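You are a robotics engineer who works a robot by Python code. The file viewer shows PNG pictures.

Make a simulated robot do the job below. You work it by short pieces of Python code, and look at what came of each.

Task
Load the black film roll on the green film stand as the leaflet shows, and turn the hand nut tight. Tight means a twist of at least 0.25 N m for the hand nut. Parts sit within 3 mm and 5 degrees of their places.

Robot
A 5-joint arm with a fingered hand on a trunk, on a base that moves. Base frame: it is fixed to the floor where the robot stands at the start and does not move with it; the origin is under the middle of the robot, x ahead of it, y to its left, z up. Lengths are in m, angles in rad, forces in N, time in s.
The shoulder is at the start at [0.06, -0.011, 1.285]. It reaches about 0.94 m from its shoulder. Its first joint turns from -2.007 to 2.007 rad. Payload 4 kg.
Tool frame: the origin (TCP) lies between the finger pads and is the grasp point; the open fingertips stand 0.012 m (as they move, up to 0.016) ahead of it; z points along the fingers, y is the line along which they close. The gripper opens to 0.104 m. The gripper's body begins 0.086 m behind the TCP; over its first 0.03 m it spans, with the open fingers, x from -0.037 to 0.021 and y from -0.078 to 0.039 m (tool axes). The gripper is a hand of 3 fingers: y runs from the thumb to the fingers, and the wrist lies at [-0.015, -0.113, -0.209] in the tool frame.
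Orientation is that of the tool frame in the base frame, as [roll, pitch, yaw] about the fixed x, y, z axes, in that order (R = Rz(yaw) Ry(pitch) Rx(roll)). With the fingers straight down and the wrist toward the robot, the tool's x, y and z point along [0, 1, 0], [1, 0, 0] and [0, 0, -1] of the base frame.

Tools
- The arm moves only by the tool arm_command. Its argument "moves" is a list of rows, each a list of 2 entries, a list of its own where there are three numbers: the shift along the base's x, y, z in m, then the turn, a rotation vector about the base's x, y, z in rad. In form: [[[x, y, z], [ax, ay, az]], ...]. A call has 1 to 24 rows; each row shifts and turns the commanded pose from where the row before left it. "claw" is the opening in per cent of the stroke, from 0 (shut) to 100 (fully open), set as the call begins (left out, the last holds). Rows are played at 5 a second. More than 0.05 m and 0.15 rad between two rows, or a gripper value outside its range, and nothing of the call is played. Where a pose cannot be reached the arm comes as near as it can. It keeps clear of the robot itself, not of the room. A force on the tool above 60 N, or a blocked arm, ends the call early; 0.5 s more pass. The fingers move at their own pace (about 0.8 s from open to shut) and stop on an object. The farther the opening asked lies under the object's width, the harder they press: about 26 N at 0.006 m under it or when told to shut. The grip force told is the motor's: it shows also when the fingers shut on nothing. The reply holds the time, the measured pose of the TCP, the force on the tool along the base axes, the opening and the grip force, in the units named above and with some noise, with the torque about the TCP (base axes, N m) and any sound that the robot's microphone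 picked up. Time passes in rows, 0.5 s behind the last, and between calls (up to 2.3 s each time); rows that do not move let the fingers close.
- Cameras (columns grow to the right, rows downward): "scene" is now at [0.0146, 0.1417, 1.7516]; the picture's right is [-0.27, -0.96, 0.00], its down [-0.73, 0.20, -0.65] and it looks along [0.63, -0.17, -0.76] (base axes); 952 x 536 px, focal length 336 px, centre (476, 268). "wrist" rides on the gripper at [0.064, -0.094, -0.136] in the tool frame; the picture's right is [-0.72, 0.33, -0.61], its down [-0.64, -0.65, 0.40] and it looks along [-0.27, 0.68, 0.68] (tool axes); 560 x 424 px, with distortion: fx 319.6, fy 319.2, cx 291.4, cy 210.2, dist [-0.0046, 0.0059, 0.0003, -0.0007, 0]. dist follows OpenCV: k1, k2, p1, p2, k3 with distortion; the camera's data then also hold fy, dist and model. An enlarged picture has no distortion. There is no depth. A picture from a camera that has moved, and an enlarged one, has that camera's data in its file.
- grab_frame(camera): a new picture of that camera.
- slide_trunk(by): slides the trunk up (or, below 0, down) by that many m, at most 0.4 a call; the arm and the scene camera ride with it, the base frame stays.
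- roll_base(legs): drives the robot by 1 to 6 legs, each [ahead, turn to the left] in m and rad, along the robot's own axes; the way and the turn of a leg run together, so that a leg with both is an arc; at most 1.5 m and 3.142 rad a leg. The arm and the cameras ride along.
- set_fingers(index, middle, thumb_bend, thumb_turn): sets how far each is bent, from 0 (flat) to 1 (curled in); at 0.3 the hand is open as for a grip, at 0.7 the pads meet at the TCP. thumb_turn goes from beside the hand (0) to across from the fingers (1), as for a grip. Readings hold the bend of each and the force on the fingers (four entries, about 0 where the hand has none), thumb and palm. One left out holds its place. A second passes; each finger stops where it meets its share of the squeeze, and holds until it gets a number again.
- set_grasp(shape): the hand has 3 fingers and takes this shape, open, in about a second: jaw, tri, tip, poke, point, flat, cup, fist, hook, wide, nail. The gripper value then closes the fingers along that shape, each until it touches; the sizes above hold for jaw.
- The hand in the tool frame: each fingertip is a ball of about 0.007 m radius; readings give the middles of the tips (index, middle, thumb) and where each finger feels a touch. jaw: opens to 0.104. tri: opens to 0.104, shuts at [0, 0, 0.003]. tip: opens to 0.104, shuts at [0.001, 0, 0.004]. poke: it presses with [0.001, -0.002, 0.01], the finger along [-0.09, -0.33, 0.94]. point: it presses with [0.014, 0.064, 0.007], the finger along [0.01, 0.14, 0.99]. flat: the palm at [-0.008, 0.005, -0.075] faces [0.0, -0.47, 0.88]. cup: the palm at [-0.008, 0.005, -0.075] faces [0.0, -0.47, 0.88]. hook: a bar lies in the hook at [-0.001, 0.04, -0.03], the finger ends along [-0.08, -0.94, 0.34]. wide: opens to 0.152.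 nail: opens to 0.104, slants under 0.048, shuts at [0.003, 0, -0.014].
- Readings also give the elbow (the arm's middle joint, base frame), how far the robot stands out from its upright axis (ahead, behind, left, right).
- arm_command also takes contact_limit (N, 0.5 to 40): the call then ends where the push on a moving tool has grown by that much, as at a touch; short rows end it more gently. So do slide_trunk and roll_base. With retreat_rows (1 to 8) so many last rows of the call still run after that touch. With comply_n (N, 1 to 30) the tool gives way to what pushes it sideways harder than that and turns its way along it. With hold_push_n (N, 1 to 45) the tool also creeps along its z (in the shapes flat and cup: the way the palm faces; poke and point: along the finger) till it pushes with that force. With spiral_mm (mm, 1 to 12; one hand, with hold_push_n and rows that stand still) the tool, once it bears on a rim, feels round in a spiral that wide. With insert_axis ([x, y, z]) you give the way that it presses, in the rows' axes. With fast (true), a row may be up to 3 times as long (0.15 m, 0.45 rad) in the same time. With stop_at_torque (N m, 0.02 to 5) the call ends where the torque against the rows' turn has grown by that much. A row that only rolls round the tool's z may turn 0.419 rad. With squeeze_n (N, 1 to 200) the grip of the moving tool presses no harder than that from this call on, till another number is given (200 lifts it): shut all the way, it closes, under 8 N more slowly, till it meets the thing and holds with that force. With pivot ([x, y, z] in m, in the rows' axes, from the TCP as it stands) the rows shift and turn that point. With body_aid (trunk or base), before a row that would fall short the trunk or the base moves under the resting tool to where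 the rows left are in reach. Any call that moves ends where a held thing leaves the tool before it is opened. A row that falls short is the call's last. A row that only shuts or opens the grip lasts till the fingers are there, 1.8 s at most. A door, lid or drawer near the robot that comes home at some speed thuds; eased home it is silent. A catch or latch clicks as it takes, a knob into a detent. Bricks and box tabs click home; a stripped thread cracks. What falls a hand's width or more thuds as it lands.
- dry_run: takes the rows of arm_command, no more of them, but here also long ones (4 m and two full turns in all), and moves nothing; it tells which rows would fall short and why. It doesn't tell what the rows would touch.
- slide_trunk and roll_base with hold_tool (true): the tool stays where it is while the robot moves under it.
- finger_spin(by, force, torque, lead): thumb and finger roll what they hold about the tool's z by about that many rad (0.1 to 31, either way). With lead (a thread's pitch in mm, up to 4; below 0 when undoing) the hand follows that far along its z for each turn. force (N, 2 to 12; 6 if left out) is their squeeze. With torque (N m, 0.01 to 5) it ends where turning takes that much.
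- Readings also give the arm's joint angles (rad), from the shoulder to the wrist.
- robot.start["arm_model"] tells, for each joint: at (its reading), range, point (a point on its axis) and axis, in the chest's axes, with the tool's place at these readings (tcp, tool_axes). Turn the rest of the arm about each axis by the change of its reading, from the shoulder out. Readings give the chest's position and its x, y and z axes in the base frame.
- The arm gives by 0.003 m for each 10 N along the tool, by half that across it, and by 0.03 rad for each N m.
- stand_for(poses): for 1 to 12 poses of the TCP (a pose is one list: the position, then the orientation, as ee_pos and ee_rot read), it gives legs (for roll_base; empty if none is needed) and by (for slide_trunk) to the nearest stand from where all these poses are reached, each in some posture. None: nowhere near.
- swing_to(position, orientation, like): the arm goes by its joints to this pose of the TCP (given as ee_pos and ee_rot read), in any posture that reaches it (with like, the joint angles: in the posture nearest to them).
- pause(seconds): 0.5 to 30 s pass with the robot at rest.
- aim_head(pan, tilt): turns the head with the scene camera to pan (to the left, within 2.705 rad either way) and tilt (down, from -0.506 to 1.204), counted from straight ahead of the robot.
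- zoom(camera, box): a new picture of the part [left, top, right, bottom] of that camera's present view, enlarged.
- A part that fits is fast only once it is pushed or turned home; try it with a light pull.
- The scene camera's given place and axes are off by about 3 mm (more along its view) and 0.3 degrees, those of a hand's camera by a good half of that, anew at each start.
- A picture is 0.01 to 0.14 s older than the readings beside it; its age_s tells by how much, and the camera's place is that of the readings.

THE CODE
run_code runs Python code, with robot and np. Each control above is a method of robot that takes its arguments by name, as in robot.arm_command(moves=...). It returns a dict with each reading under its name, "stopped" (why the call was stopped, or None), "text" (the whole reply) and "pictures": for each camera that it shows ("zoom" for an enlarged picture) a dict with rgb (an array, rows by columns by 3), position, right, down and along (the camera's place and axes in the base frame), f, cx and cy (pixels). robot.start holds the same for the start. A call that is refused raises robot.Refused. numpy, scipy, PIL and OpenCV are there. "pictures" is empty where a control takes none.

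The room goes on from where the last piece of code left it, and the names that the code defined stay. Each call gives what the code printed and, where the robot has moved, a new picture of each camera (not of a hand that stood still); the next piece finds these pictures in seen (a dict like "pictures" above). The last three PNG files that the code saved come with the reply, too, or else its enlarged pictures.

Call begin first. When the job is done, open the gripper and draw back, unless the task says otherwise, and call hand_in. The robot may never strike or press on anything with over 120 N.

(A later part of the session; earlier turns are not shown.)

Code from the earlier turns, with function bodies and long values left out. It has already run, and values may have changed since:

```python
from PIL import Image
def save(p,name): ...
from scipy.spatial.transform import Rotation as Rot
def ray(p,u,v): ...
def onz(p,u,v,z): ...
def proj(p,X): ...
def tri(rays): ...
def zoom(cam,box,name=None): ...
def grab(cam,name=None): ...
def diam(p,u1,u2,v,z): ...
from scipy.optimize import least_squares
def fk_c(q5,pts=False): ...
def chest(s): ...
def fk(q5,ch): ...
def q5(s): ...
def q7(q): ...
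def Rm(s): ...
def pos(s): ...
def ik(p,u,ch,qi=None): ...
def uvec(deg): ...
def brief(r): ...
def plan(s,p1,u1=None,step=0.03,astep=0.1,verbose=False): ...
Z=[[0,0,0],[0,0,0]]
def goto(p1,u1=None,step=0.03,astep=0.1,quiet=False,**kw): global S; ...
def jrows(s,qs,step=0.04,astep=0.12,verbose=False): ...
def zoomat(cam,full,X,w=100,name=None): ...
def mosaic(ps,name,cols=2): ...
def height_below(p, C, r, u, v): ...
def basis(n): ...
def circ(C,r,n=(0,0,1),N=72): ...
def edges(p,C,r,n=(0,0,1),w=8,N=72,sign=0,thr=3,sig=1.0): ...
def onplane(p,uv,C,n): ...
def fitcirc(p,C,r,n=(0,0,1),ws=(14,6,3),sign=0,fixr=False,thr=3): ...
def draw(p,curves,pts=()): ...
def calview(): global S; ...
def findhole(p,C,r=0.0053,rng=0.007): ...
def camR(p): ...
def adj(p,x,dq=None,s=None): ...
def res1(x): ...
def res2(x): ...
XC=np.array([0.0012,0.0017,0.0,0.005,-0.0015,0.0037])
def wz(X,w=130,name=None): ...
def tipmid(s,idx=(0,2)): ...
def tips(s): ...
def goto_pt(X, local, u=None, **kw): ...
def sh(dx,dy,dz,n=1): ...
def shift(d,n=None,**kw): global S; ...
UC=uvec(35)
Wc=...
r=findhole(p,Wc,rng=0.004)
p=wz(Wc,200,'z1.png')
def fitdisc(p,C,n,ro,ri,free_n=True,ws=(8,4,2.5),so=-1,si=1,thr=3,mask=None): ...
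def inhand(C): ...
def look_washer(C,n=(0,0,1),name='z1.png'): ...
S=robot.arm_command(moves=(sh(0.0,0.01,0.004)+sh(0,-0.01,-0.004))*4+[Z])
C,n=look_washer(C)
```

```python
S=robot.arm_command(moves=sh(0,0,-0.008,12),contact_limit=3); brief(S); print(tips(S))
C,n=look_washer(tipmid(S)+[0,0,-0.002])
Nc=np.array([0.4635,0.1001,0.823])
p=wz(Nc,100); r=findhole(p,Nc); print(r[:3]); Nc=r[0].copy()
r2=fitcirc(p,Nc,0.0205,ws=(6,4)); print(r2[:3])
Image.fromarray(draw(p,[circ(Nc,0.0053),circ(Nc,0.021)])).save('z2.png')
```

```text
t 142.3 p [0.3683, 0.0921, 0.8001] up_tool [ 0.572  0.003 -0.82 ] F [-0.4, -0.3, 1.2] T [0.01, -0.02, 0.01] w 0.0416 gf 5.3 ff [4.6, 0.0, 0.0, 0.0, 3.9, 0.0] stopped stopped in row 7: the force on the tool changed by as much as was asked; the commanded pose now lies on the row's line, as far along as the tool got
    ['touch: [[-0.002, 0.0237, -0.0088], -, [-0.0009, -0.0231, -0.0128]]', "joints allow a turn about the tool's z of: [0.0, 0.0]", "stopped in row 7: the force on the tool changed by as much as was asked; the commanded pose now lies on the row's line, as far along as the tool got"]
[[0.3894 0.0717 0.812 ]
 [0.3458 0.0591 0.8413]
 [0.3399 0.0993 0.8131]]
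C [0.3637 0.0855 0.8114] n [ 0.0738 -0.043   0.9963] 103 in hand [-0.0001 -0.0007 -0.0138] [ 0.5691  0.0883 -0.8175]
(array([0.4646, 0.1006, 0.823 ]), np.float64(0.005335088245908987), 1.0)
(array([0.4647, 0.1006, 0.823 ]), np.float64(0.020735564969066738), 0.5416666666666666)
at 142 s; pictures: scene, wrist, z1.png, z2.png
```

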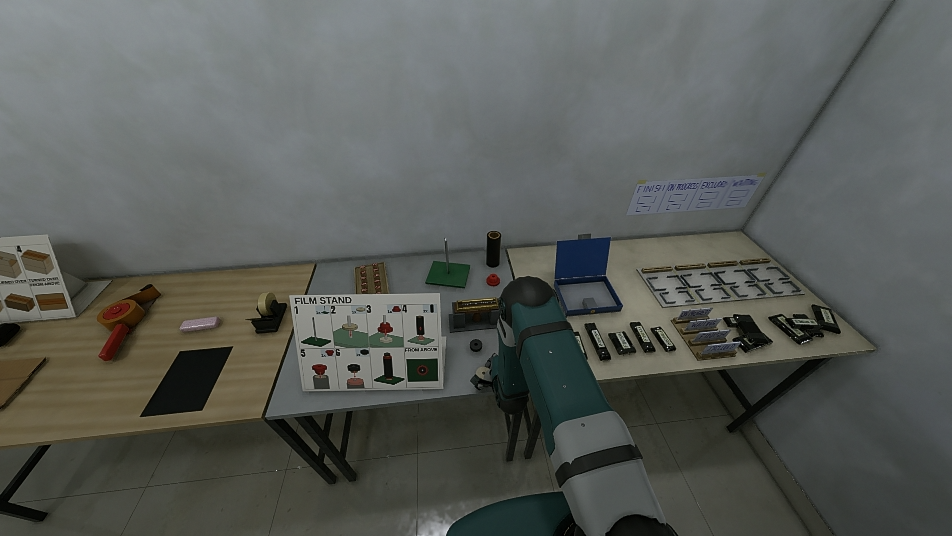

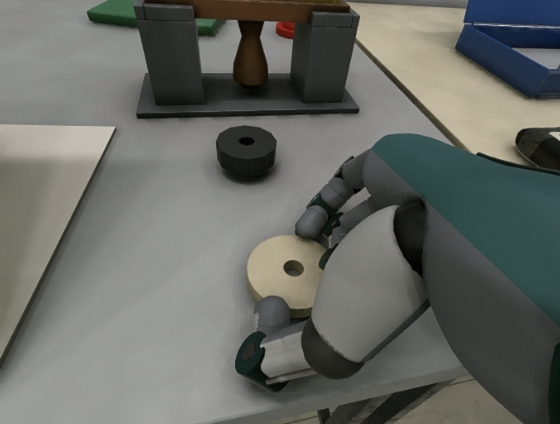

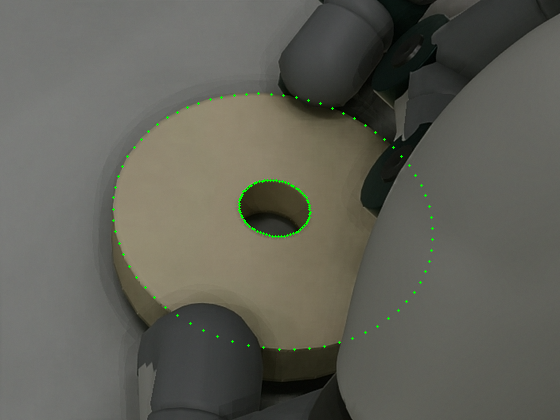

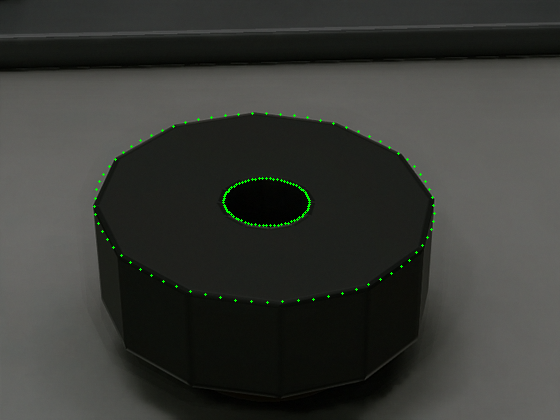

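```python
S=robot.arm_command(moves=sh(0,0,-0.004,8),contact_limit=6); brief(S); print(tips(S))
C,n=look_washer(tipmid(S)+[0,0,-0.002])
S=robot.arm_command(moves=sh(0,0,0.008,8)); brief(S)
C,n=look_washer(tipmid(S)+[0,0,-0.002])
```

```text
t 144.6 p [0.3677, 0.091, 0.8004] up_tool [ 0.572  0.009 -0.82 ] F [-0.4, -0.7, 2.8] T [-0.09, -0.03, -0.02] w 0.0415 gf 5.3 ff [5.3, 0.1, 0.0, 0.0, 4.8, 0.1] stopped stopped in row 8: the force on the tool changed by as much as was asked; the commanded pose now lies on the row's line, as far along as the tool got
    ['touch: [[-0.002, 0.0228, -0.0097], -, [-0.0009, -0.0234, -0.0114]]', "joints allow a turn about the tool's z of: [0.0, 0.0]", "stopped in row 8: the force on the tool changed by as much as was asked; the commanded pose now lies on the row's line, as far along as the tool got"]
[[0.3876 0.0711 0.8129]
 [0.345  0.0581 0.8416]
 [0.3392 0.0982 0.8133]]
C [0.3628 0.0853 0.8098] n [ 0.0544 -0.0316  0.998 ] 104 in hand [-0.0007 -0.0014 -0.012 ] [ 0.5702  0.0716 -0.8184]
t 146.4 p [0.3683, 0.0925, 0.808] up_tool [ 0.572  0.007 -0.82 ] F [-0.3, -0.8, 0.5] T [0.02, 0.03, -0.01] w 0.0415 gf 4.9 ff [4.0, 0.0, 0.0, 0.1, 3.6, 0.1] stopped None
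    ['touch: [[-0.0021, 0.0248, -0.0082], -, [-0.0008, -0.023, -0.0119]]', "joints allow a turn about the tool's z of: [0.0, 0.0]"]
C [0.3637 0.085  0.8162] n [ 0.0786 -0.0446  0.9959] 98 in hand [-0.0025 -0.0002 -0.0117] [ 0.5695  0.0974 -0.8162]
at 146 s; pictures: scene, wrist, z1.png
```

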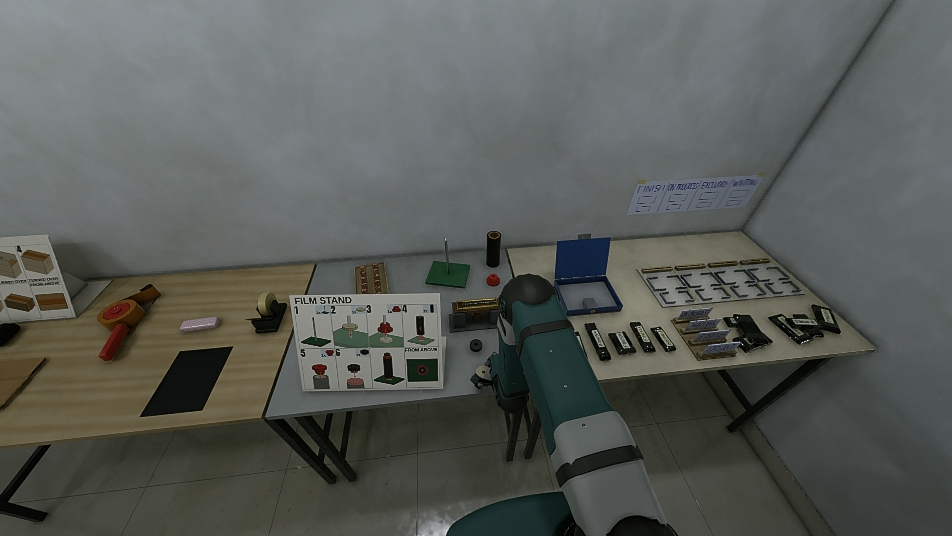

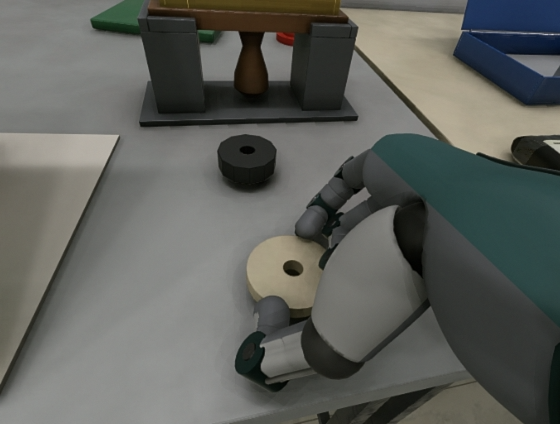

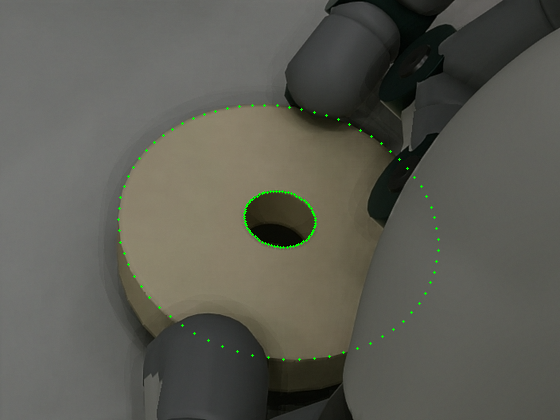

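```python
LW=inhand(C)
goto_pt([0.380,0.088,0.818],LW,UC,step=0.003,quiet=True)
goto_pt([0.385,0.089,0.840],LW,UC,step=0.003,quiet=True)
goto_pt([0.420,0.094,0.840],LW,UC,step=0.004)
p=wz(Nc,100); r=findhole(p,Nc); print(r[:3] if r else None)
if r: Nc=r[0].copy()
goto_pt([Nc[0],Nc[1],0.840],LW,UC,step=0.004)
C,n=look_washer(pos(S)+Rm(S)@LW)
```

```text
t 152.2 p [0.4259, 0.1025, 0.8299] up_tool [ 0.577  0.004 -0.817] F [0.1, -0.3, 0.9] T [0.01, 0.01, -0.02] w 0.0415 gf 4.6 ff [4.0, 0.0, 0.0, 0.0, 3.7, 0.1] stopped None
    ['touch: [[-0.0028, 0.0234, -0.0079], -, [-0.0013, -0.0229, -0.0126]]', "joints allow a turn about the tool's z of: [0.0, 0.0]"]
(array([0.4625, 0.1018, 0.823 ]), np.float64(0.0055941825059094615), 0.7777777777777778)
t 154.9 p [0.4648, 0.1092, 0.8334] up_tool [ 0.573 -0.005 -0.82 ] F [1.0, 0.4, 0.0] T [-0.03, 0.02, 0.03] w 0.0415 gf 4.9 ff [3.9, 0.0, 0.0, 0.0, 3.7, 0.0] stopped None
    ['touch: [[-0.0029, 0.0236, -0.0078], -, [-0.0014, -0.0229, -0.0118]]', "joints allow a turn about the tool's z of: [0.0, 0.0]"]
C [0.4607 0.1027 0.8428] n [ 0.0886 -0.0492  0.9948] 90 in hand [-0.0009 -0.0004 -0.0121] [ 0.571   0.0968 -0.8152]
at 155 s; pictures: scene, wrist, z1.png
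```

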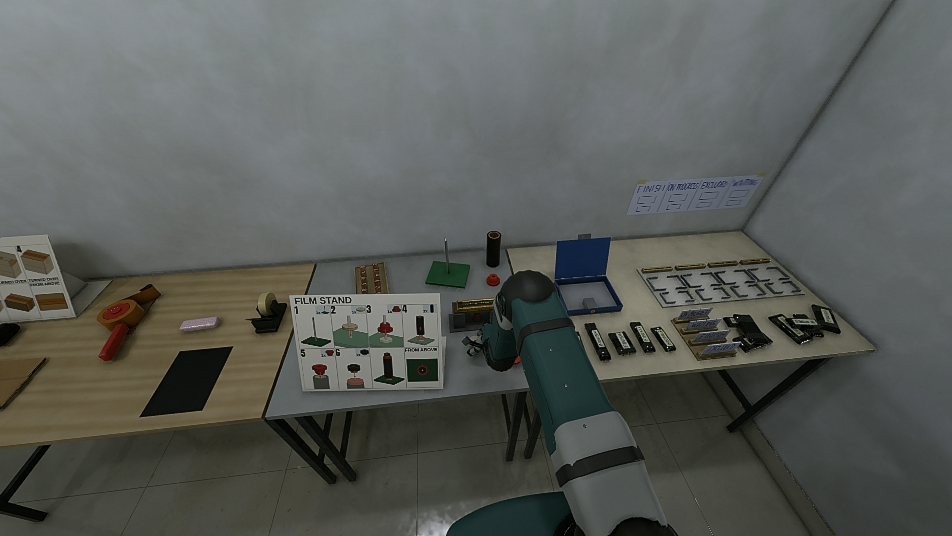

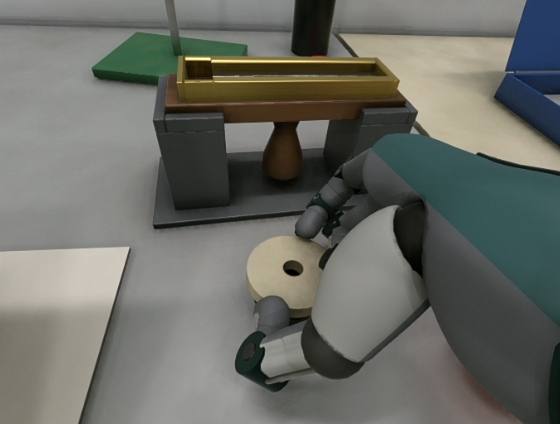

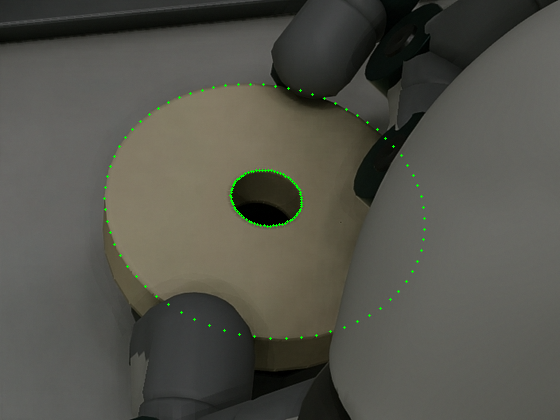

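```python
shift([0.0025,-0.0012,-0.004],n=3,quiet=True)
S=robot.arm_command(moves=sh(0,0,-0.014,18),contact_limit=2); brief(S); print(tips(S))
C,n=look_washer(pos(S)+Rm(S)@LW)
```

```text
t 158.4 p [0.4678, 0.108, 0.8228] up_tool [ 0.574 -0.001 -0.819] F [0.4, -0.1, -0.4] T [-0.02, -0.01, 0.02] w 0.0415 gf 5.0 ff [4.0, 0.1, 0.0, 0.1, 3.5, 0.0] stopped stopped in row 11: the force on the tool changed by as much as was asked; the commanded pose now lies on the row's line, as far along as the tool got
    ['touch: [[-0.0021, 0.024, -0.0088], -, [-0.0007, -0.0231, -0.0121]]', "joints allow a turn about the tool's z of: [0.0, 0.0]", "stopped in row 11: the force on the tool changed by as much as was asked; the commanded pose now lies on the row's line, as far along as the tool got"]
[[0.4886 0.0874 0.8354]
 [0.4454 0.0748 0.8639]
 [0.4394 0.1152 0.8359]]
C [0.4647 0.1012 0.8318] n [ 0.0895 -0.0447  0.995 ] 91 in hand [-0.0009  0.0006 -0.0117] [ 0.5753  0.0986 -0.812 ]
at 158 s; pictures: scene, wrist, z1.png
```

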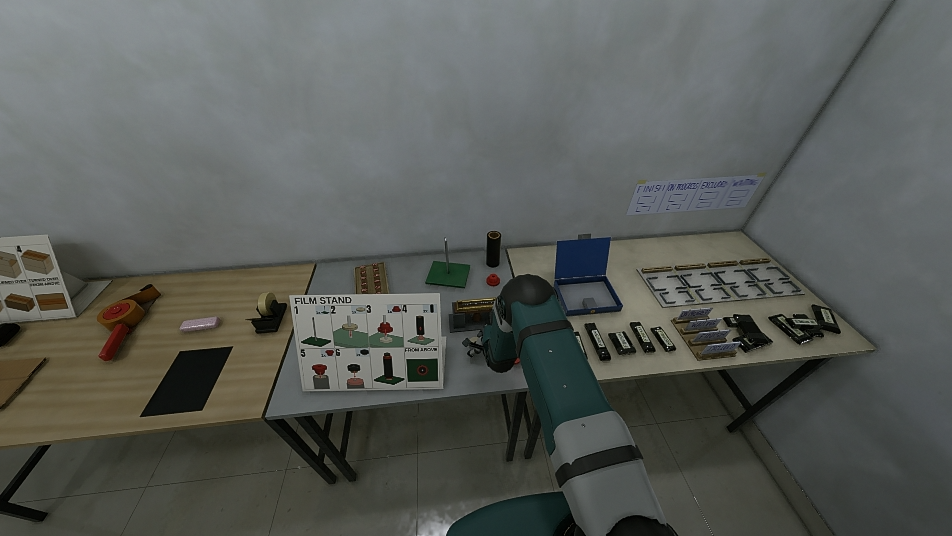

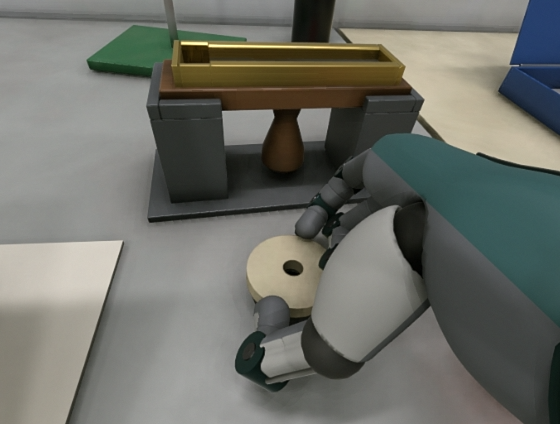

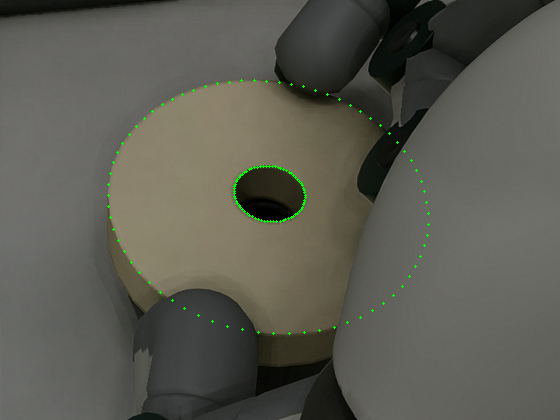

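```python
S=robot.arm_command(moves=[Z]*3,claw=60); brief(S)
shift([0,0,0.035],n=4,quiet=True); shift([-0.03,0,0.01],n=2,quiet=True)
S=robot.set_grasp(shape='tip')
S=robot.arm_command(moves=[Z]*3,claw=60); print(S['fingertips'],S['grip_width'])
TM=np.array(S['fingertips'])[[0,2]].mean(0)
Wc=np.array([0.464,0.101,0.8306])
goto_pt(Wc+[0,0,0.02],TM,UC,step=0.01)
p=wz(Wc,200); r=findhole(p,Wc,rng=0.005); print(r[:3],tipmid(S)); Wc=r[0].copy()
C,n=look_washer(Wc)
```

```text
t 160.0 p [0.4679, 0.1085, 0.8224] up_tool [ 0.574 -0.001 -0.819] F [-0.9, 0.3, 0.6] T [0.01, 0.04, 0.0] w 0.0625 gf 0.1 ff [0.1, 0.0, 0.0, 0.1, 0.0, 0.0] stopped None
    ['mean force: [-0.05, 0.06, 0.12]', "joints allow a turn about the tool's z of: [0.0, 0.0]"]
[[-0.0007, 0.0382, 0.0047], [-0.0089, -0.0036, -0.0479], [-0.0004, -0.0393, 0.0027]] 0.0627
t 165.4 p [0.4635, 0.0995, 0.8515] up_tool [ 0.569 -0.002 -0.822] F [0.5, -0.2, -0.1] T [-0.02, 0.03, -0.01] w 0.0627 gf 0.0 ff [0.0, 0.0, 0.1, 0.1, 0.0, 0.0] stopped None
    ["joints allow a turn about the tool's z of: [0.0, 0.0]"]
(array([0.4646, 0.101 , 0.8306]), np.float64(0.005339668999708339), 1.0) [0.4638 0.1012 0.8481]
C [0.4647 0.101  0.8303] n [ 0.0062 -0.0004  1.    ] 109 in hand [-0.0105  0.0004  0.0185] [ 0.571   0.0034 -0.8209]
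at 165 s; pictures: scene, wrist, z1.png
```

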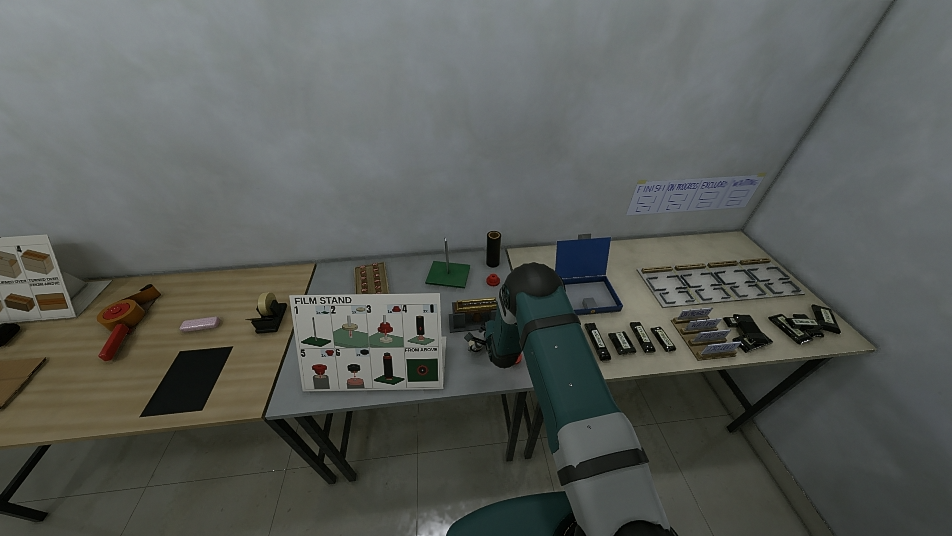

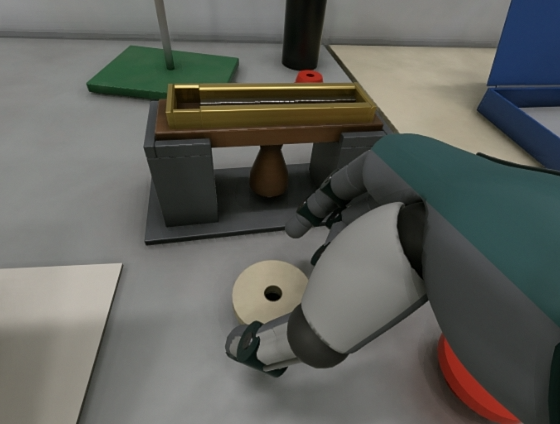

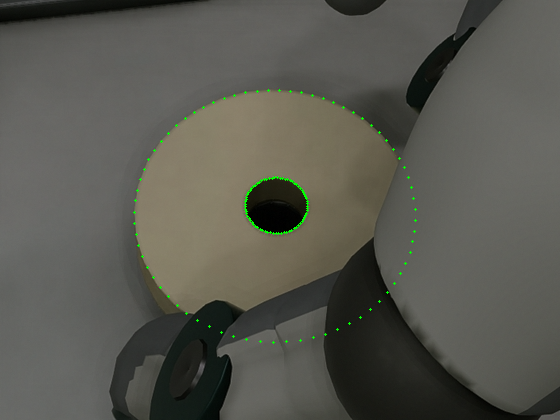

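```python
Wc=C.copy()
shift(Wc+[0,0,-0.0035]-tipmid(S),n=8,contact_limit=3)
C,n=look_washer(Wc); print(tipmid(S), C-tipmid(S))
d=C+[0,0,-0.0045]-tipmid(S); print(d)
if np.linalg.norm(d)>0.0008: shift(d,n=2); C,n=look_washer(Wc); print(C-tipmid(S))
```

```text
t 167.6 p [0.4636, 0.0991, 0.8298] up_tool [ 0.573  0.005 -0.82 ] F [0.6, -0.2, -0.5] T [0.0, -0.01, 0.02] w 0.0627 gf 0.0 ff [0.0, 0.0, 0.0, 0.0, 0.1, 0.0] stopped None
    ["joints allow a turn about the tool's z of: [0.0, 0.0]"]
C [0.4633 0.1003 0.8296] n [-0.0014  0.0021  1.    ] 124 in hand [ 0.0006 -0.0008  0.0007] [ 0.5738  0.0032 -0.819 ]
[0.464  0.1008 0.8264] [-0.0006 -0.0006  0.0031]
[-0.0006 -0.0006 -0.0014]
t 168.2 p [0.4643, 0.0978, 0.8286] up_tool [ 0.577 -0.006 -0.817] F [-0.1, 0.5, -0.2] T [-0.01, -0.01, 0.0] w 0.0627 gf 0.2 ff [0.0, 0.0, 0.0, 0.1, 0.0, 0.1] stopped None
    ["joints allow a turn about the tool's z of: [0.0, 0.0]"]
C [0.4634 0.101  0.8292] n [0.0006 0.0029 1.    ] 129 in hand [ 0.0022 -0.0024  0.0009] [ 0.5793 -0.0072 -0.8151]
[-0.0013  0.0015  0.0039]
at 168 s; pictures: scene, wrist, z1.png
```

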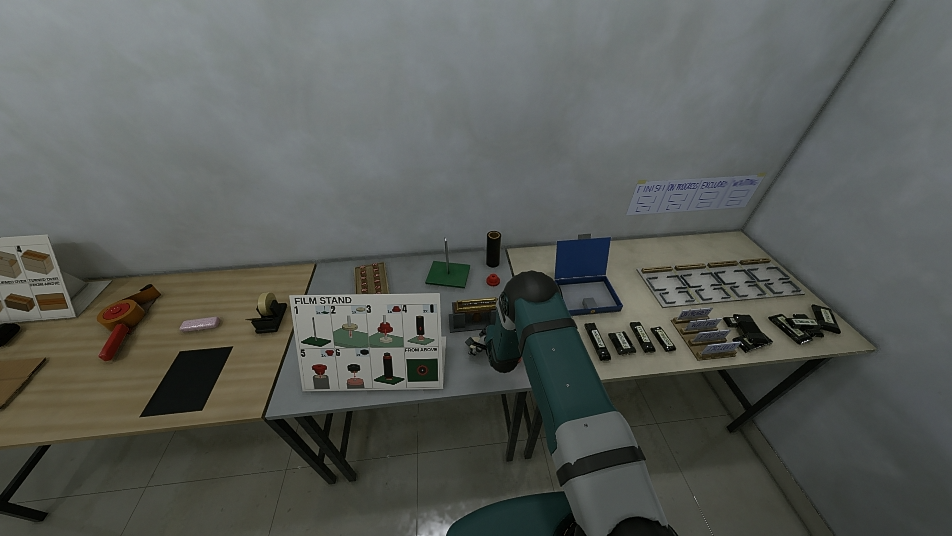

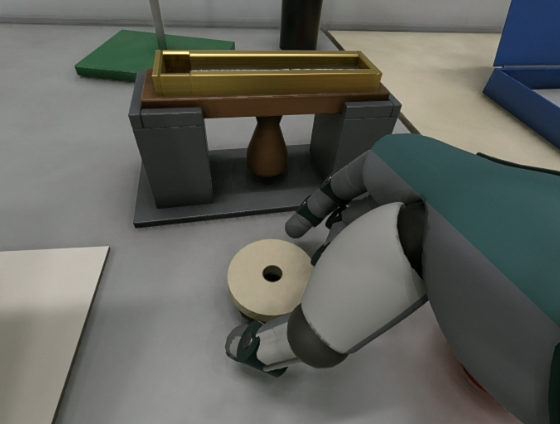

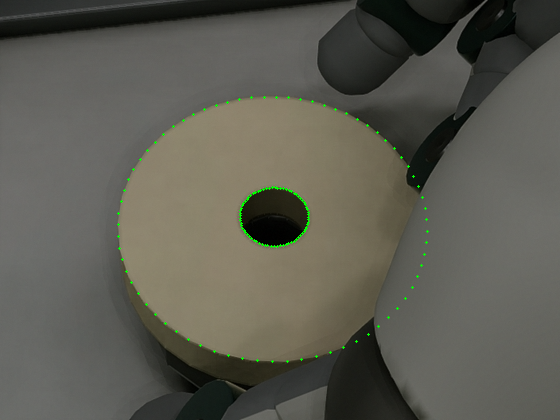

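```python
S=robot.arm_command(moves=[Z]*4,claw=0,squeeze_n=6); brief(S); print(S['fingertips'])
C,n=look_washer(C)
S=robot.arm_command(moves=[Z]*3,squeeze_n=9); brief(S)
S=robot.arm_command(moves=sh(0,0,0.014,5)); brief(S); print(S['fingertips'])
C,n=look_washer(C+[0,0,0.014]); LW=inhand(C)
S=robot.arm_command(moves=(sh(-0.002,0.003,0.008)+sh(0.002,-0.003,-0.008))*4+[Z]); brief(S); C,n=look_washer(pos(S)+Rm(S)@LW)
```

```text
t 170.5 p [0.4638, 0.0979, 0.8284] up_tool [ 0.577 -0.006 -0.817] F [0.0, 0.0, 0.8] T [0.01, 0.0, 0.01] w 0.0414 gf 6.1 ff [6.2, 0.0, 0.1, 0.0, 6.2, 0.1] stopped None
    ['mean force: [-0.09, 0.18, -0.01]', 'touch: [[0.0003, 0.0205, 0.0037], -, [0.0001, -0.0251, 0.0026]]', "joints allow a turn about the tool's z of: [0.0, 0.0]"]
[[0.0012, 0.0262, 0.0041], [-0.0099, -0.0025, -0.0564], [-0.0002, -0.031, 0.0031]]
C [0.4627 0.1016 0.8294] n [-0.0098  0.007   0.9999] 107 in hand [ 0.0027 -0.0029  0.0007] [ 0.5777 -0.0182 -0.8161]
t 171.2 p [0.4638, 0.0979, 0.8284] up_tool [ 0.577 -0.006 -0.817] F [0.5, -0.2, 0.1] T [0.04, -0.02, 0.02] w 0.0407 gf 9.2 ff [8.2, 0.1, 0.0, 0.1, 8.2, 0.0] stopped None
    ['mean force: [0.05, -0.4, 0.0]', 'touch: [[0.0002, 0.0226, 0.0039], -, [0.0002, -0.0251, 0.0028]]', "joints allow a turn about the tool's z of: [0.0, 0.0]"]
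t 172.5 p [0.4639, 0.099, 0.8449] up_tool [ 0.577 -0.006 -0.817] F [-0.3, -0.4, 0.4] T [0.01, 0.0, -0.03] w 0.0407 gf 8.8 ff [8.3, 0.0, 0.1, 0.0, 8.2, 0.0] stopped None
    ['touch: [[-0.0001, 0.0214, 0.0037], -, [0.0006, -0.0245, 0.0022]]', "joints allow a turn about the tool's z of: [0.0, 0.0]"]
[[0.0012, 0.0262, 0.0041], [-0.0087, -0.0018, -0.0579], [-0.0003, -0.03, 0.0035]]
C [0.4634 0.1006 0.8447] n [0.0013 0.0038 1.    ] 95 in hand [ 0.0008 -0.0012  0.0008] [ 0.5801 -0.007  -0.8145]
t 174.7 p [0.4629, 0.0982, 0.8434] up_tool [ 0.577 -0.006 -0.817] F [0.3, 0.2, -0.3] T [0.0, -0.04, 0.0] w 0.0407 gf 9.3 ff [8.1, 0.1, 0.0, 0.0, 8.2, 0.0] stopped None
    ['touch: [[-0.0001, 0.0224, 0.0039], -, [0.0002, -0.0244, 0.0024]]', "joints allow a turn about the tool's z of: [0.0, 0.0]"]
C [0.4631 0.1003 0.8442] n [0.0009 0.0073 1.    ] 94 in hand [ 0.002  -0.0009  0.0004] [ 0.5825 -0.0091 -0.8128]
at 175 s; pictures: scene, wrist, z1.png
```

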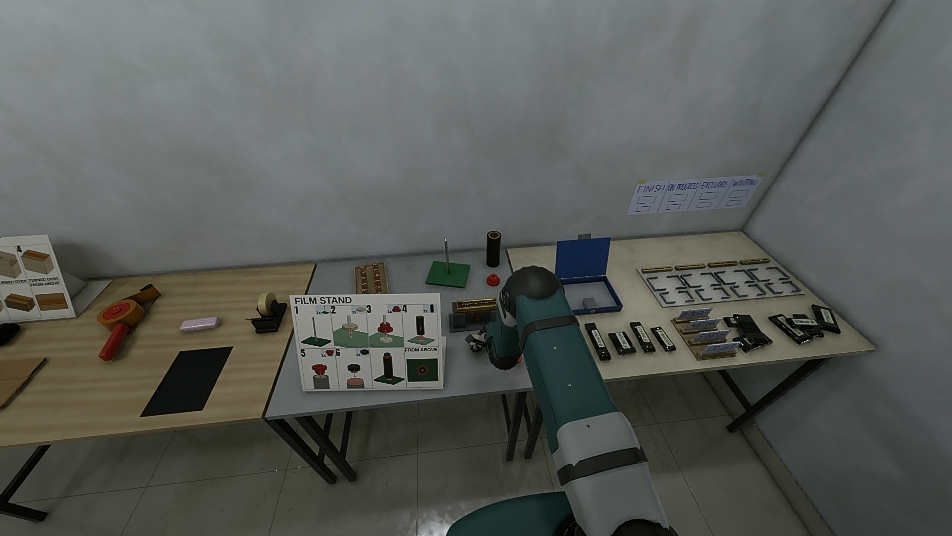

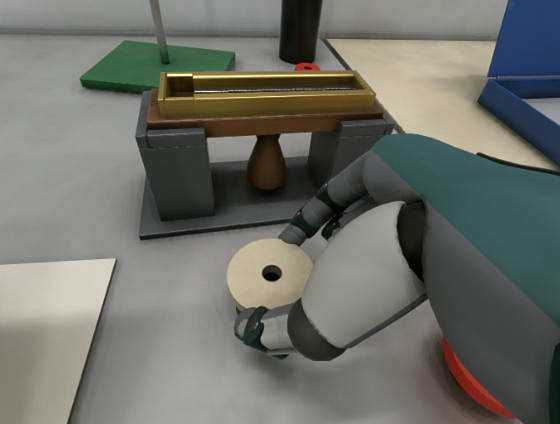

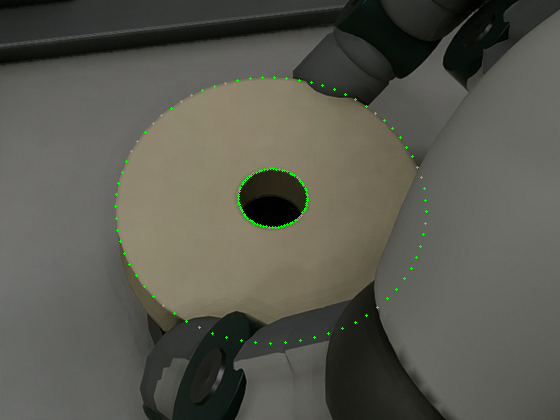

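```python
LW=inhand(C); NW=Rm(S).T@n
goto([0.45,0.08,0.95],UC,step=0.015,quiet=True)
goto([0.45,0.07,1.05],UC,step=0.02)
S=robot.roll_base(legs=[[0.2,0]]); brief(S); print(S['robot x, y, heading'])
goto([0.74,0.13,1.03],UC,step=0.02)
ROD=np.array([0.820,0.179,0.994])
C,n=look_washer(pos(S)+Rm(S)@LW)
p=wz(ROD,80,'z2.png')
```

```text
t 178.4 p [0.4497, 0.0712, 1.0498] up_tool [ 0.578  0.    -0.816] F [-0.5, 0.4, -0.4] T [-0.01, -0.01, 0.01] w 0.0407 gf 9.0 ff [8.2, 0.0, 0.0, 0.0, 8.1, 0.0] stopped None
    ['touch: [[-0.0001, 0.0223, 0.004], -, [0.0002, -0.0252, 0.0033]]', "joints allow a turn about the tool's z of: [0.0, 0.0]"]
t 180.3 p [0.6514, 0.0748, 1.0493] up_tool [ 0.577  0.    -0.817] F [0.5, 0.3, -0.5] T [0.01, -0.02, 0.0] w 0.0407 gf 9.5 ff [8.2, 0.1, 0.0, 0.0, 8.2, 0.0] stopped None
    ['touch: [[-0.0004, 0.0222, 0.004], -, [0.0, -0.0251, 0.0035]]']
[0.0039, -0.0119, 0.009]
t 181.9 p [0.739, 0.1308, 1.0296] up_tool [ 0.575 -0.005 -0.818] F [-0.8, -0.6, -0.1] T [-0.01, -0.02, -0.01] w 0.0406 gf 9.2 ff [8.2, 0.0, 0.0, 0.1, 8.3, 0.1] stopped None
    ['touch: [[0.0004, 0.0219, 0.0037], -, [-0.0002, -0.0253, 0.0029]]', "joints allow a turn about the tool's z of: [0.0, 0.0]"]
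C [0.7399 0.1344 1.0306] n [-0.0088 -0.009   0.9999] 85 in hand [ 0.0035 -0.0009  0.0012] [ 0.5645 -0.0087 -0.8254]
at 182 s; pictures: scene, wrist, z1.png, z2.png
```

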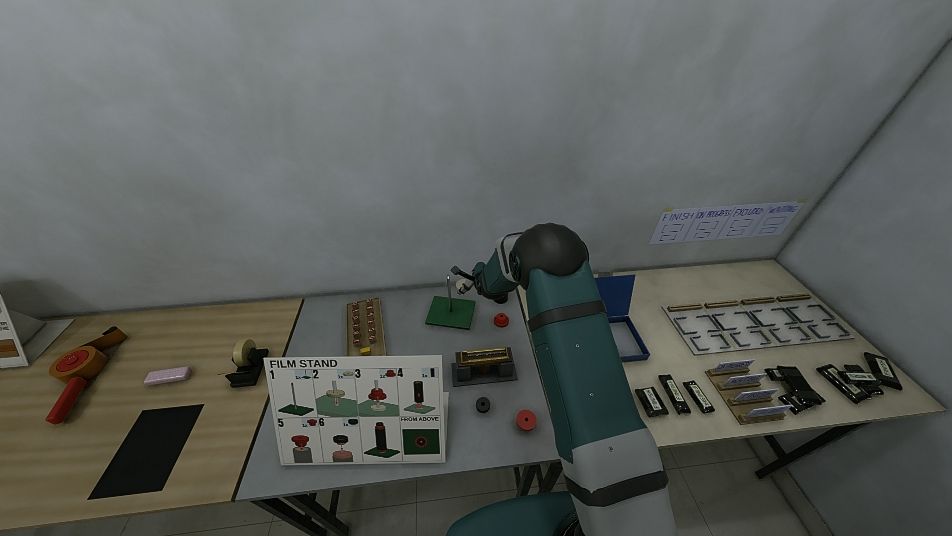

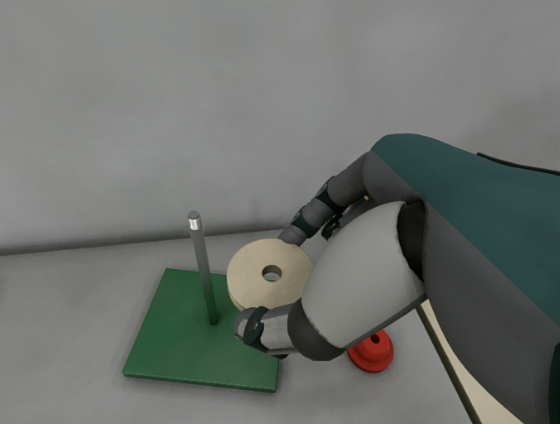

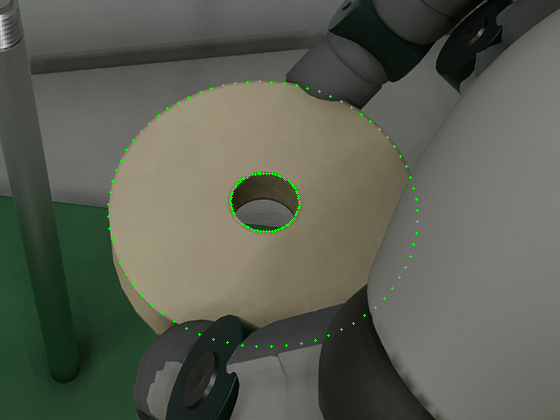

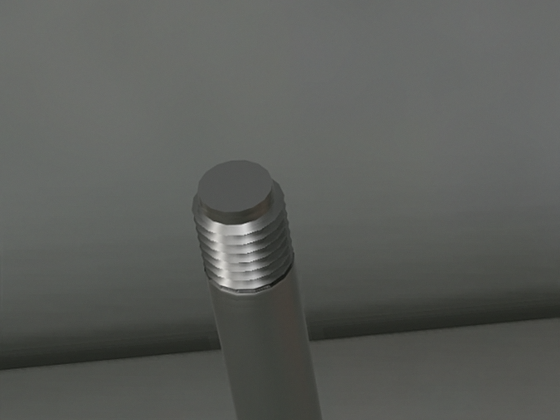

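```python
def settle():
    global S
    S=robot.pause(seconds=0.5); return S
RV=[]
for pp in ([0.74,0.13,1.03],[0.76,0.165,1.015],[0.80,0.135,1.02],[0.785,0.175,1.012]):
    goto(pp,UC,step=0.01,quiet=True); settle()
    f=grab('wrist'); z=zoomat('wrist',f,ROD,90); RV.append((S,adj(f,XC),adj(z,XC)))
mosaic([v[2] for v in RV],'z1.png'); mosaic([v[1] for v in RV],'z2.png')
```

```text
at 189 s; pictures: scene, wrist, z1.png, z2.png
```

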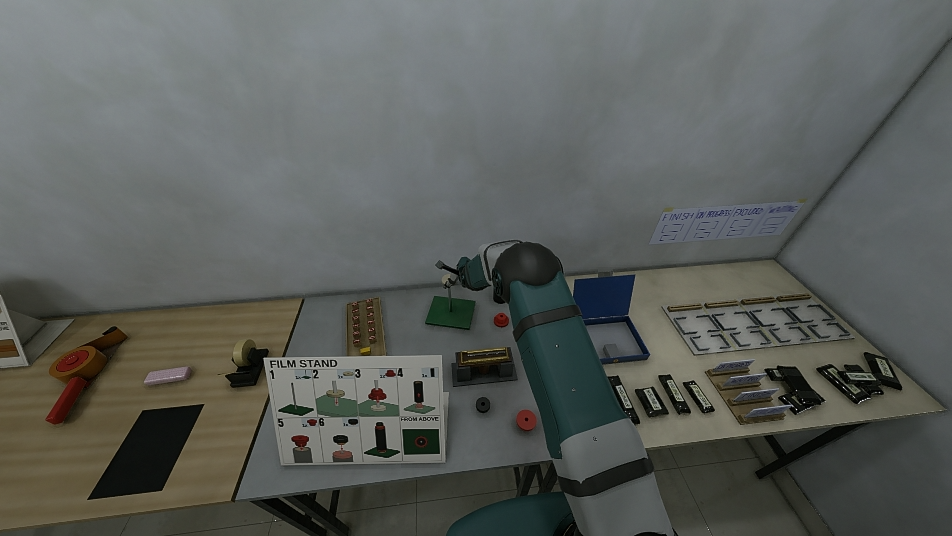

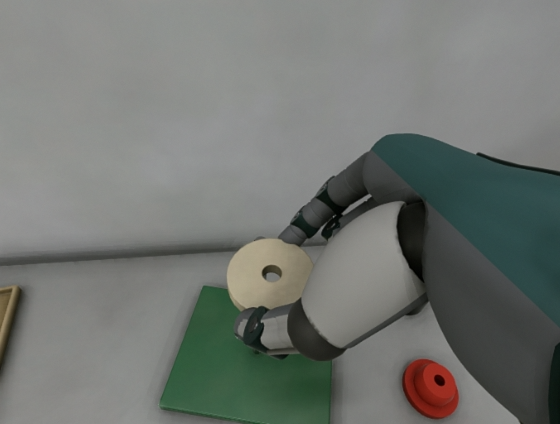

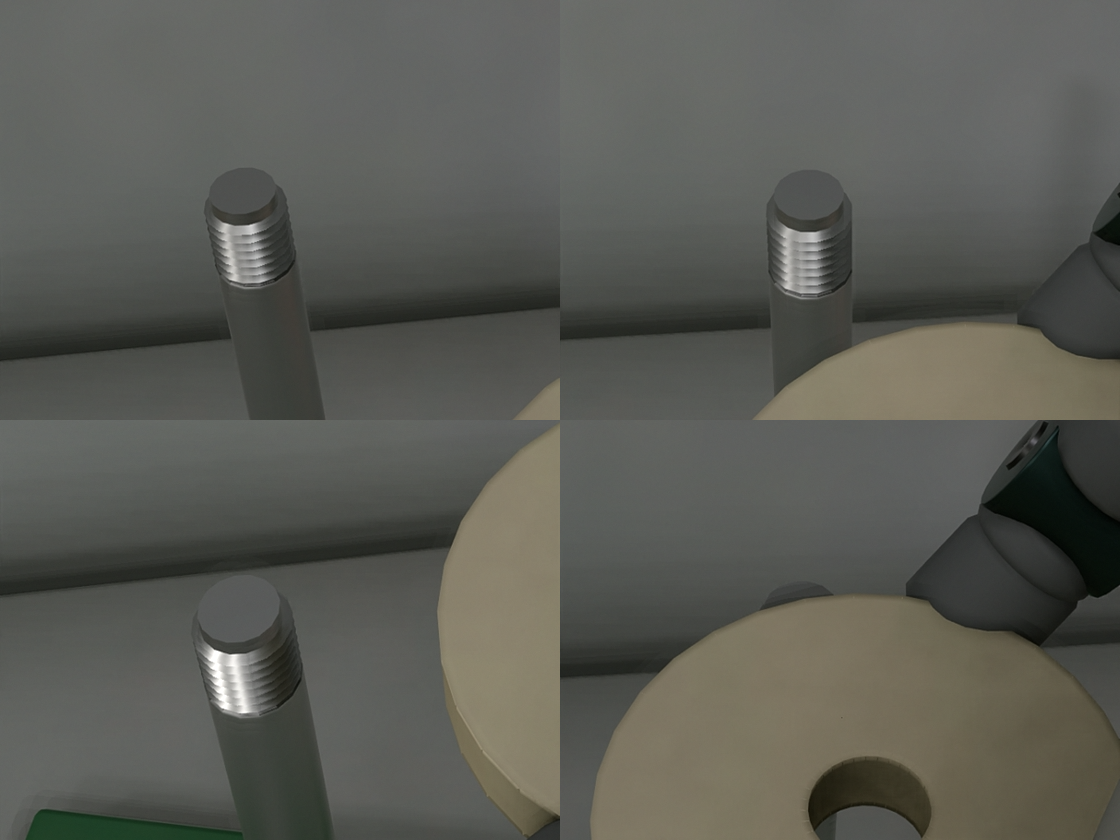

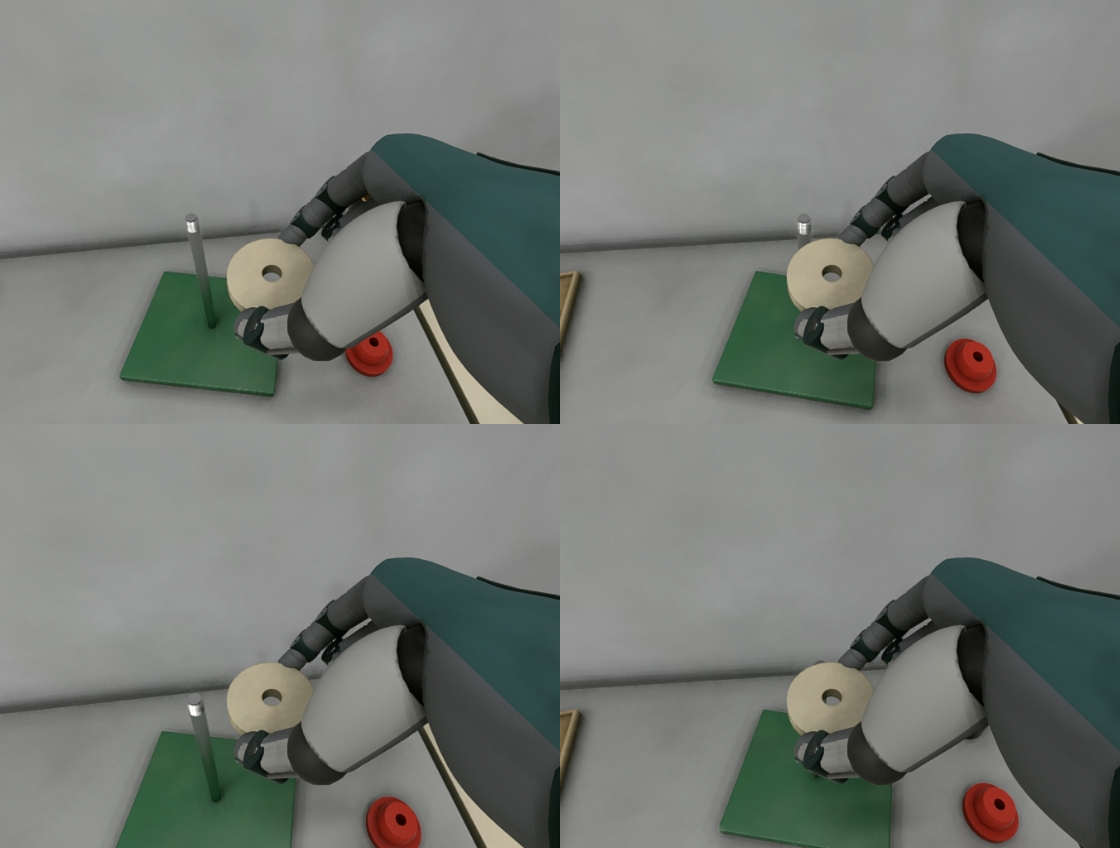

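```python
px=[(242.5,191),(809-560,195),(238.5,609-420)]
X,e=tri([ray(v[2],*q) for v,q in zip(RV,px)]); print(X,e)
for v,q in zip(RV,px):
    for z in (X[2],):
        c=onz(v[2],*q,z); r=fitcirc(v[2],c,0.004,ws=(4,3,2),thr=1.5); print(r[:3])
    R=Rm(v[0]); print('cam in tool',R.T@(v[2]['position']-pos(v[0])))
f=RV[0][1]
for q in [(165,271),(121,377),(274,391),(211.5,325)]: print(onz(f,*q,0.8126))
print(tri([ray(RV[0][1],165,271),ray(RV[1][1],756-560,271),ray(RV[2][1],162,731-424),ray(RV[3][1],764-560,710-424)]))
print(tri([ray(RV[0][1],211.5,325),ray(RV[2][1],215.5,798-424)]))
print('cone1',tri([ray(RV[0][1],373,342),ray(RV[1][1],977.5-560,356),ray(RV[2][1],400.5,820-424),ray(RV[3][1],1000-560,804-424)]))
```

```text
[0.8212 0.1822 0.9956] [0.00048422995579964687, 0.0007613763734164012, 0.0002801115485848731]
(array([0.822 , 0.1825, 0.9956]), np.float64(0.004007899067590268), 0.9722222222222222)
cam in tool [ 0.0629 -0.0955 -0.1367]
(array([0.8204, 0.182 , 0.9956]), np.float64(0.003983642691301863), 0.9722222222222222)
cam in tool [ 0.0621 -0.095  -0.1375]
(array([0.8216, 0.1824, 0.9956]), np.float64(0.0039899289016588615), 1.0)
cam in tool [ 0.0623 -0.0944 -0.136 ]
[0.9045 0.243  0.8126]
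[0.7781 0.2735 0.8126]
[0.7418 0.1205 0.8126]
[0.8219 0.1834 0.8126]
(array([0.9034, 0.2432, 0.8129]), [0.0008062905878946559, 0.0007444342380685401, 0.0008274897090527686, 0.000824826954686293])
(array([0.8217, 0.1834, 0.8132]), [4.360984801730368e-06, 4.360984801809434e-06])
cone1 (array([0.7699, 0.0055, 0.8302]), [0.00031087734352829743, 0.00040041986978256206, 0.000505498659505412, 0.0005899641372005174])
at 189 s; pictures: none, as the robot has not moved
```

```python
ROD=np.array([0.8213,0.1823,0.9956])
def tocam(p,X): return camR(p).T@(X-p['position'])
def fromcam(p,x): return p['position']+camR(p)@x
def findrod(p,X=None,rng=0.003):
    X=ROD if X is None else X; best=None
    for dx in (-rng,0,rng):
        for dy in (-rng,0,rng):
            try: r=fitcirc(p,X+[dx*0.6,dy*0.6,0],0.004,ws=(12,5,2.5),thr=1.5,fixr=True)
            except Exception: r=None
            if r is not None and (best is None or r[2]>best[2]): best=r
    r=fitcirc(p,best[0],0.004,ws=(2,2),thr=1.5)
    return r
def rel(d,n=None,step=0.004,**kw):
    # pure shift with the small yaw that the 5-joint arm needs
    global S
    d=np.array(d,float); n=n or int(max(1,np.ceil(np.linalg.norm(d)/step)))
    ch=chest(S); q=q5(S); p0,Ra,_=fk(q,ch); _,Rb,e=ik(p0+d,Ra[2],ch,q)
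    if e>0.001: raise Exception('unreachable')
    w=Rot.from_matrix(Rb@Ra.T).as_rotvec()
    rows=[[(d/n).tolist(),(w/n).tolist()]]*n
    for i in range(0,n,24):
        S=robot.arm_command(moves=rows[i:i+24],**kw)
        if S['stopped']: break
    return S
goto_pt(ROD+[0,-0.055,0.016],LW,UC,step=0.01,quiet=True)
rel([0,0.015,-0.004]); settle()
C,n=look_washer(pos(S)+Rm(S)@LW)
p=wz(ROD,90); r=findrod(p); print(r[:3]); WCAM=tocam(p,C); NCAM=camR(p).T@n; print(WCAM,NCAM)
Image.fromarray(draw(p,[circ(r[0],r[1])])).save('z2.png')
print('delta',r[0]-C)
```

```text
C [0.8206 0.1461 1.0066] n [-0.0067 -0.0116  0.9999] 83 in hand [ 0.0027 -0.0013  0.0006] [ 0.5627 -0.0041 -0.8267]
(array([0.8207, 0.183 , 0.9956]), np.float64(0.00399512626635079), 0.8611111111111112)
[-0.0106  0.0342  0.1725] [ 0.0984 -0.6957 -0.7116]
delta [ 0.0001  0.0369 -0.011 ]
at 192 s; pictures: scene, wrist, z1.png, z2.png
```

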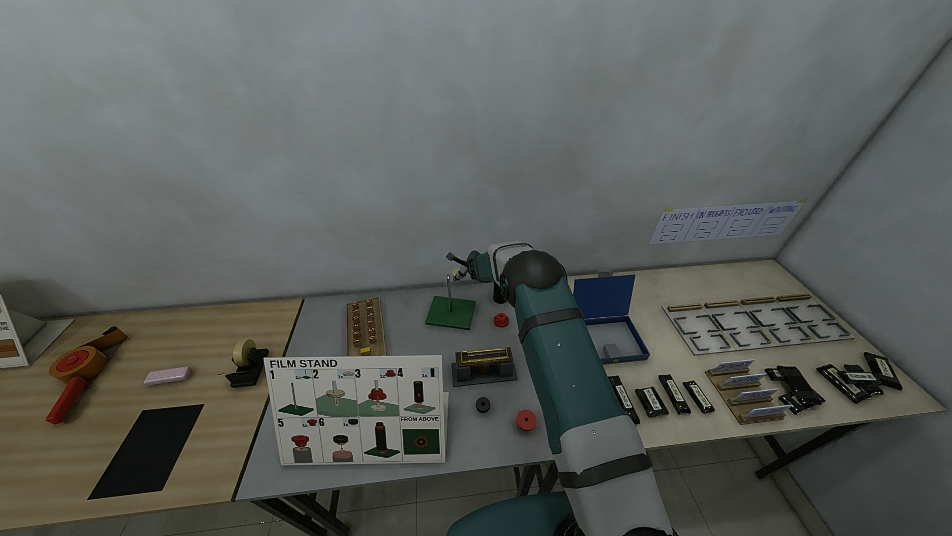

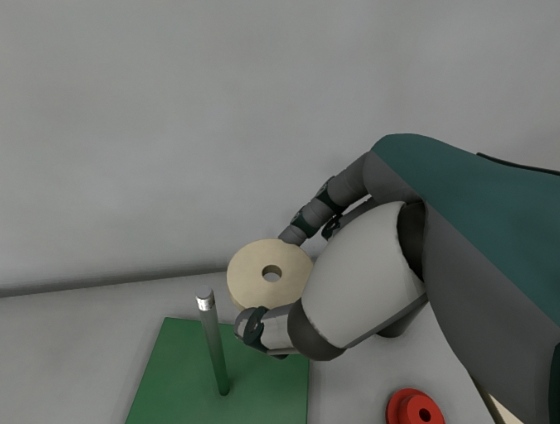

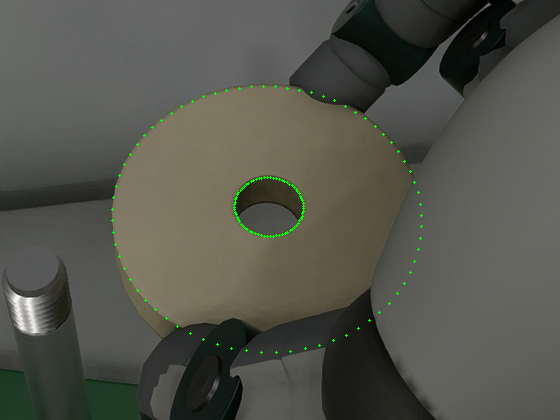

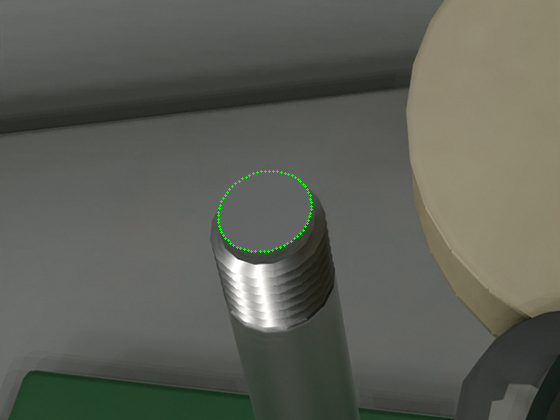

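```python
RODv=r[0].copy()
rel([0.0001,0.0369,0],step=0.003,contact_limit=3); settle(); brief(S)
def through(name='z1.png',w=70):
    f=adj(grab('wrist'),XC); C=fromcam(f,WCAM); n=camR(f)@NCAM
    p=adj(zoomat('wrist',f,C-n*0.004,w),XC)
    im=np.clip(p['rgb'].astype(float)*1.6,0,255).astype(np.uint8); p2=dict(p,rgb=im)
    gap=C[2]-0.008-ROD[2]
    ideal=np.array([*(C-n*0.008)[:2],ROD[2]])
    mosaic([im,draw(p2,[circ(C-n*0.008,0.00535,n,36),circ(ideal,0.004,N=24)])],name)
    print('C',C,'gap',gap); return p,C
p,C=through()
sf=grab('scene'); zoomat('scene',sf,ROD,60,'z2.png')
```

```text
t 195.5 p [0.8219, 0.1785, 1.0078] up_tool [ 0.574 -0.004 -0.819] F [-0.1, -0.5, 0.1] T [0.01, 0.04, 0.02] w 0.0406 gf 9.2 ff [8.1, 0.0, 0.0, 0.1, 8.2, 0.1] stopped None
    ['mean force: [0.13, -0.14, 0.04]', 'touch: [[0.0002, 0.0218, 0.004], -, [0.0002, -0.0259, 0.0031]]']
C [0.8217 0.1818 1.0077] gap 0.0040877247434820685
at 196 s; pictures: scene, wrist, z1.png, z2.png
```

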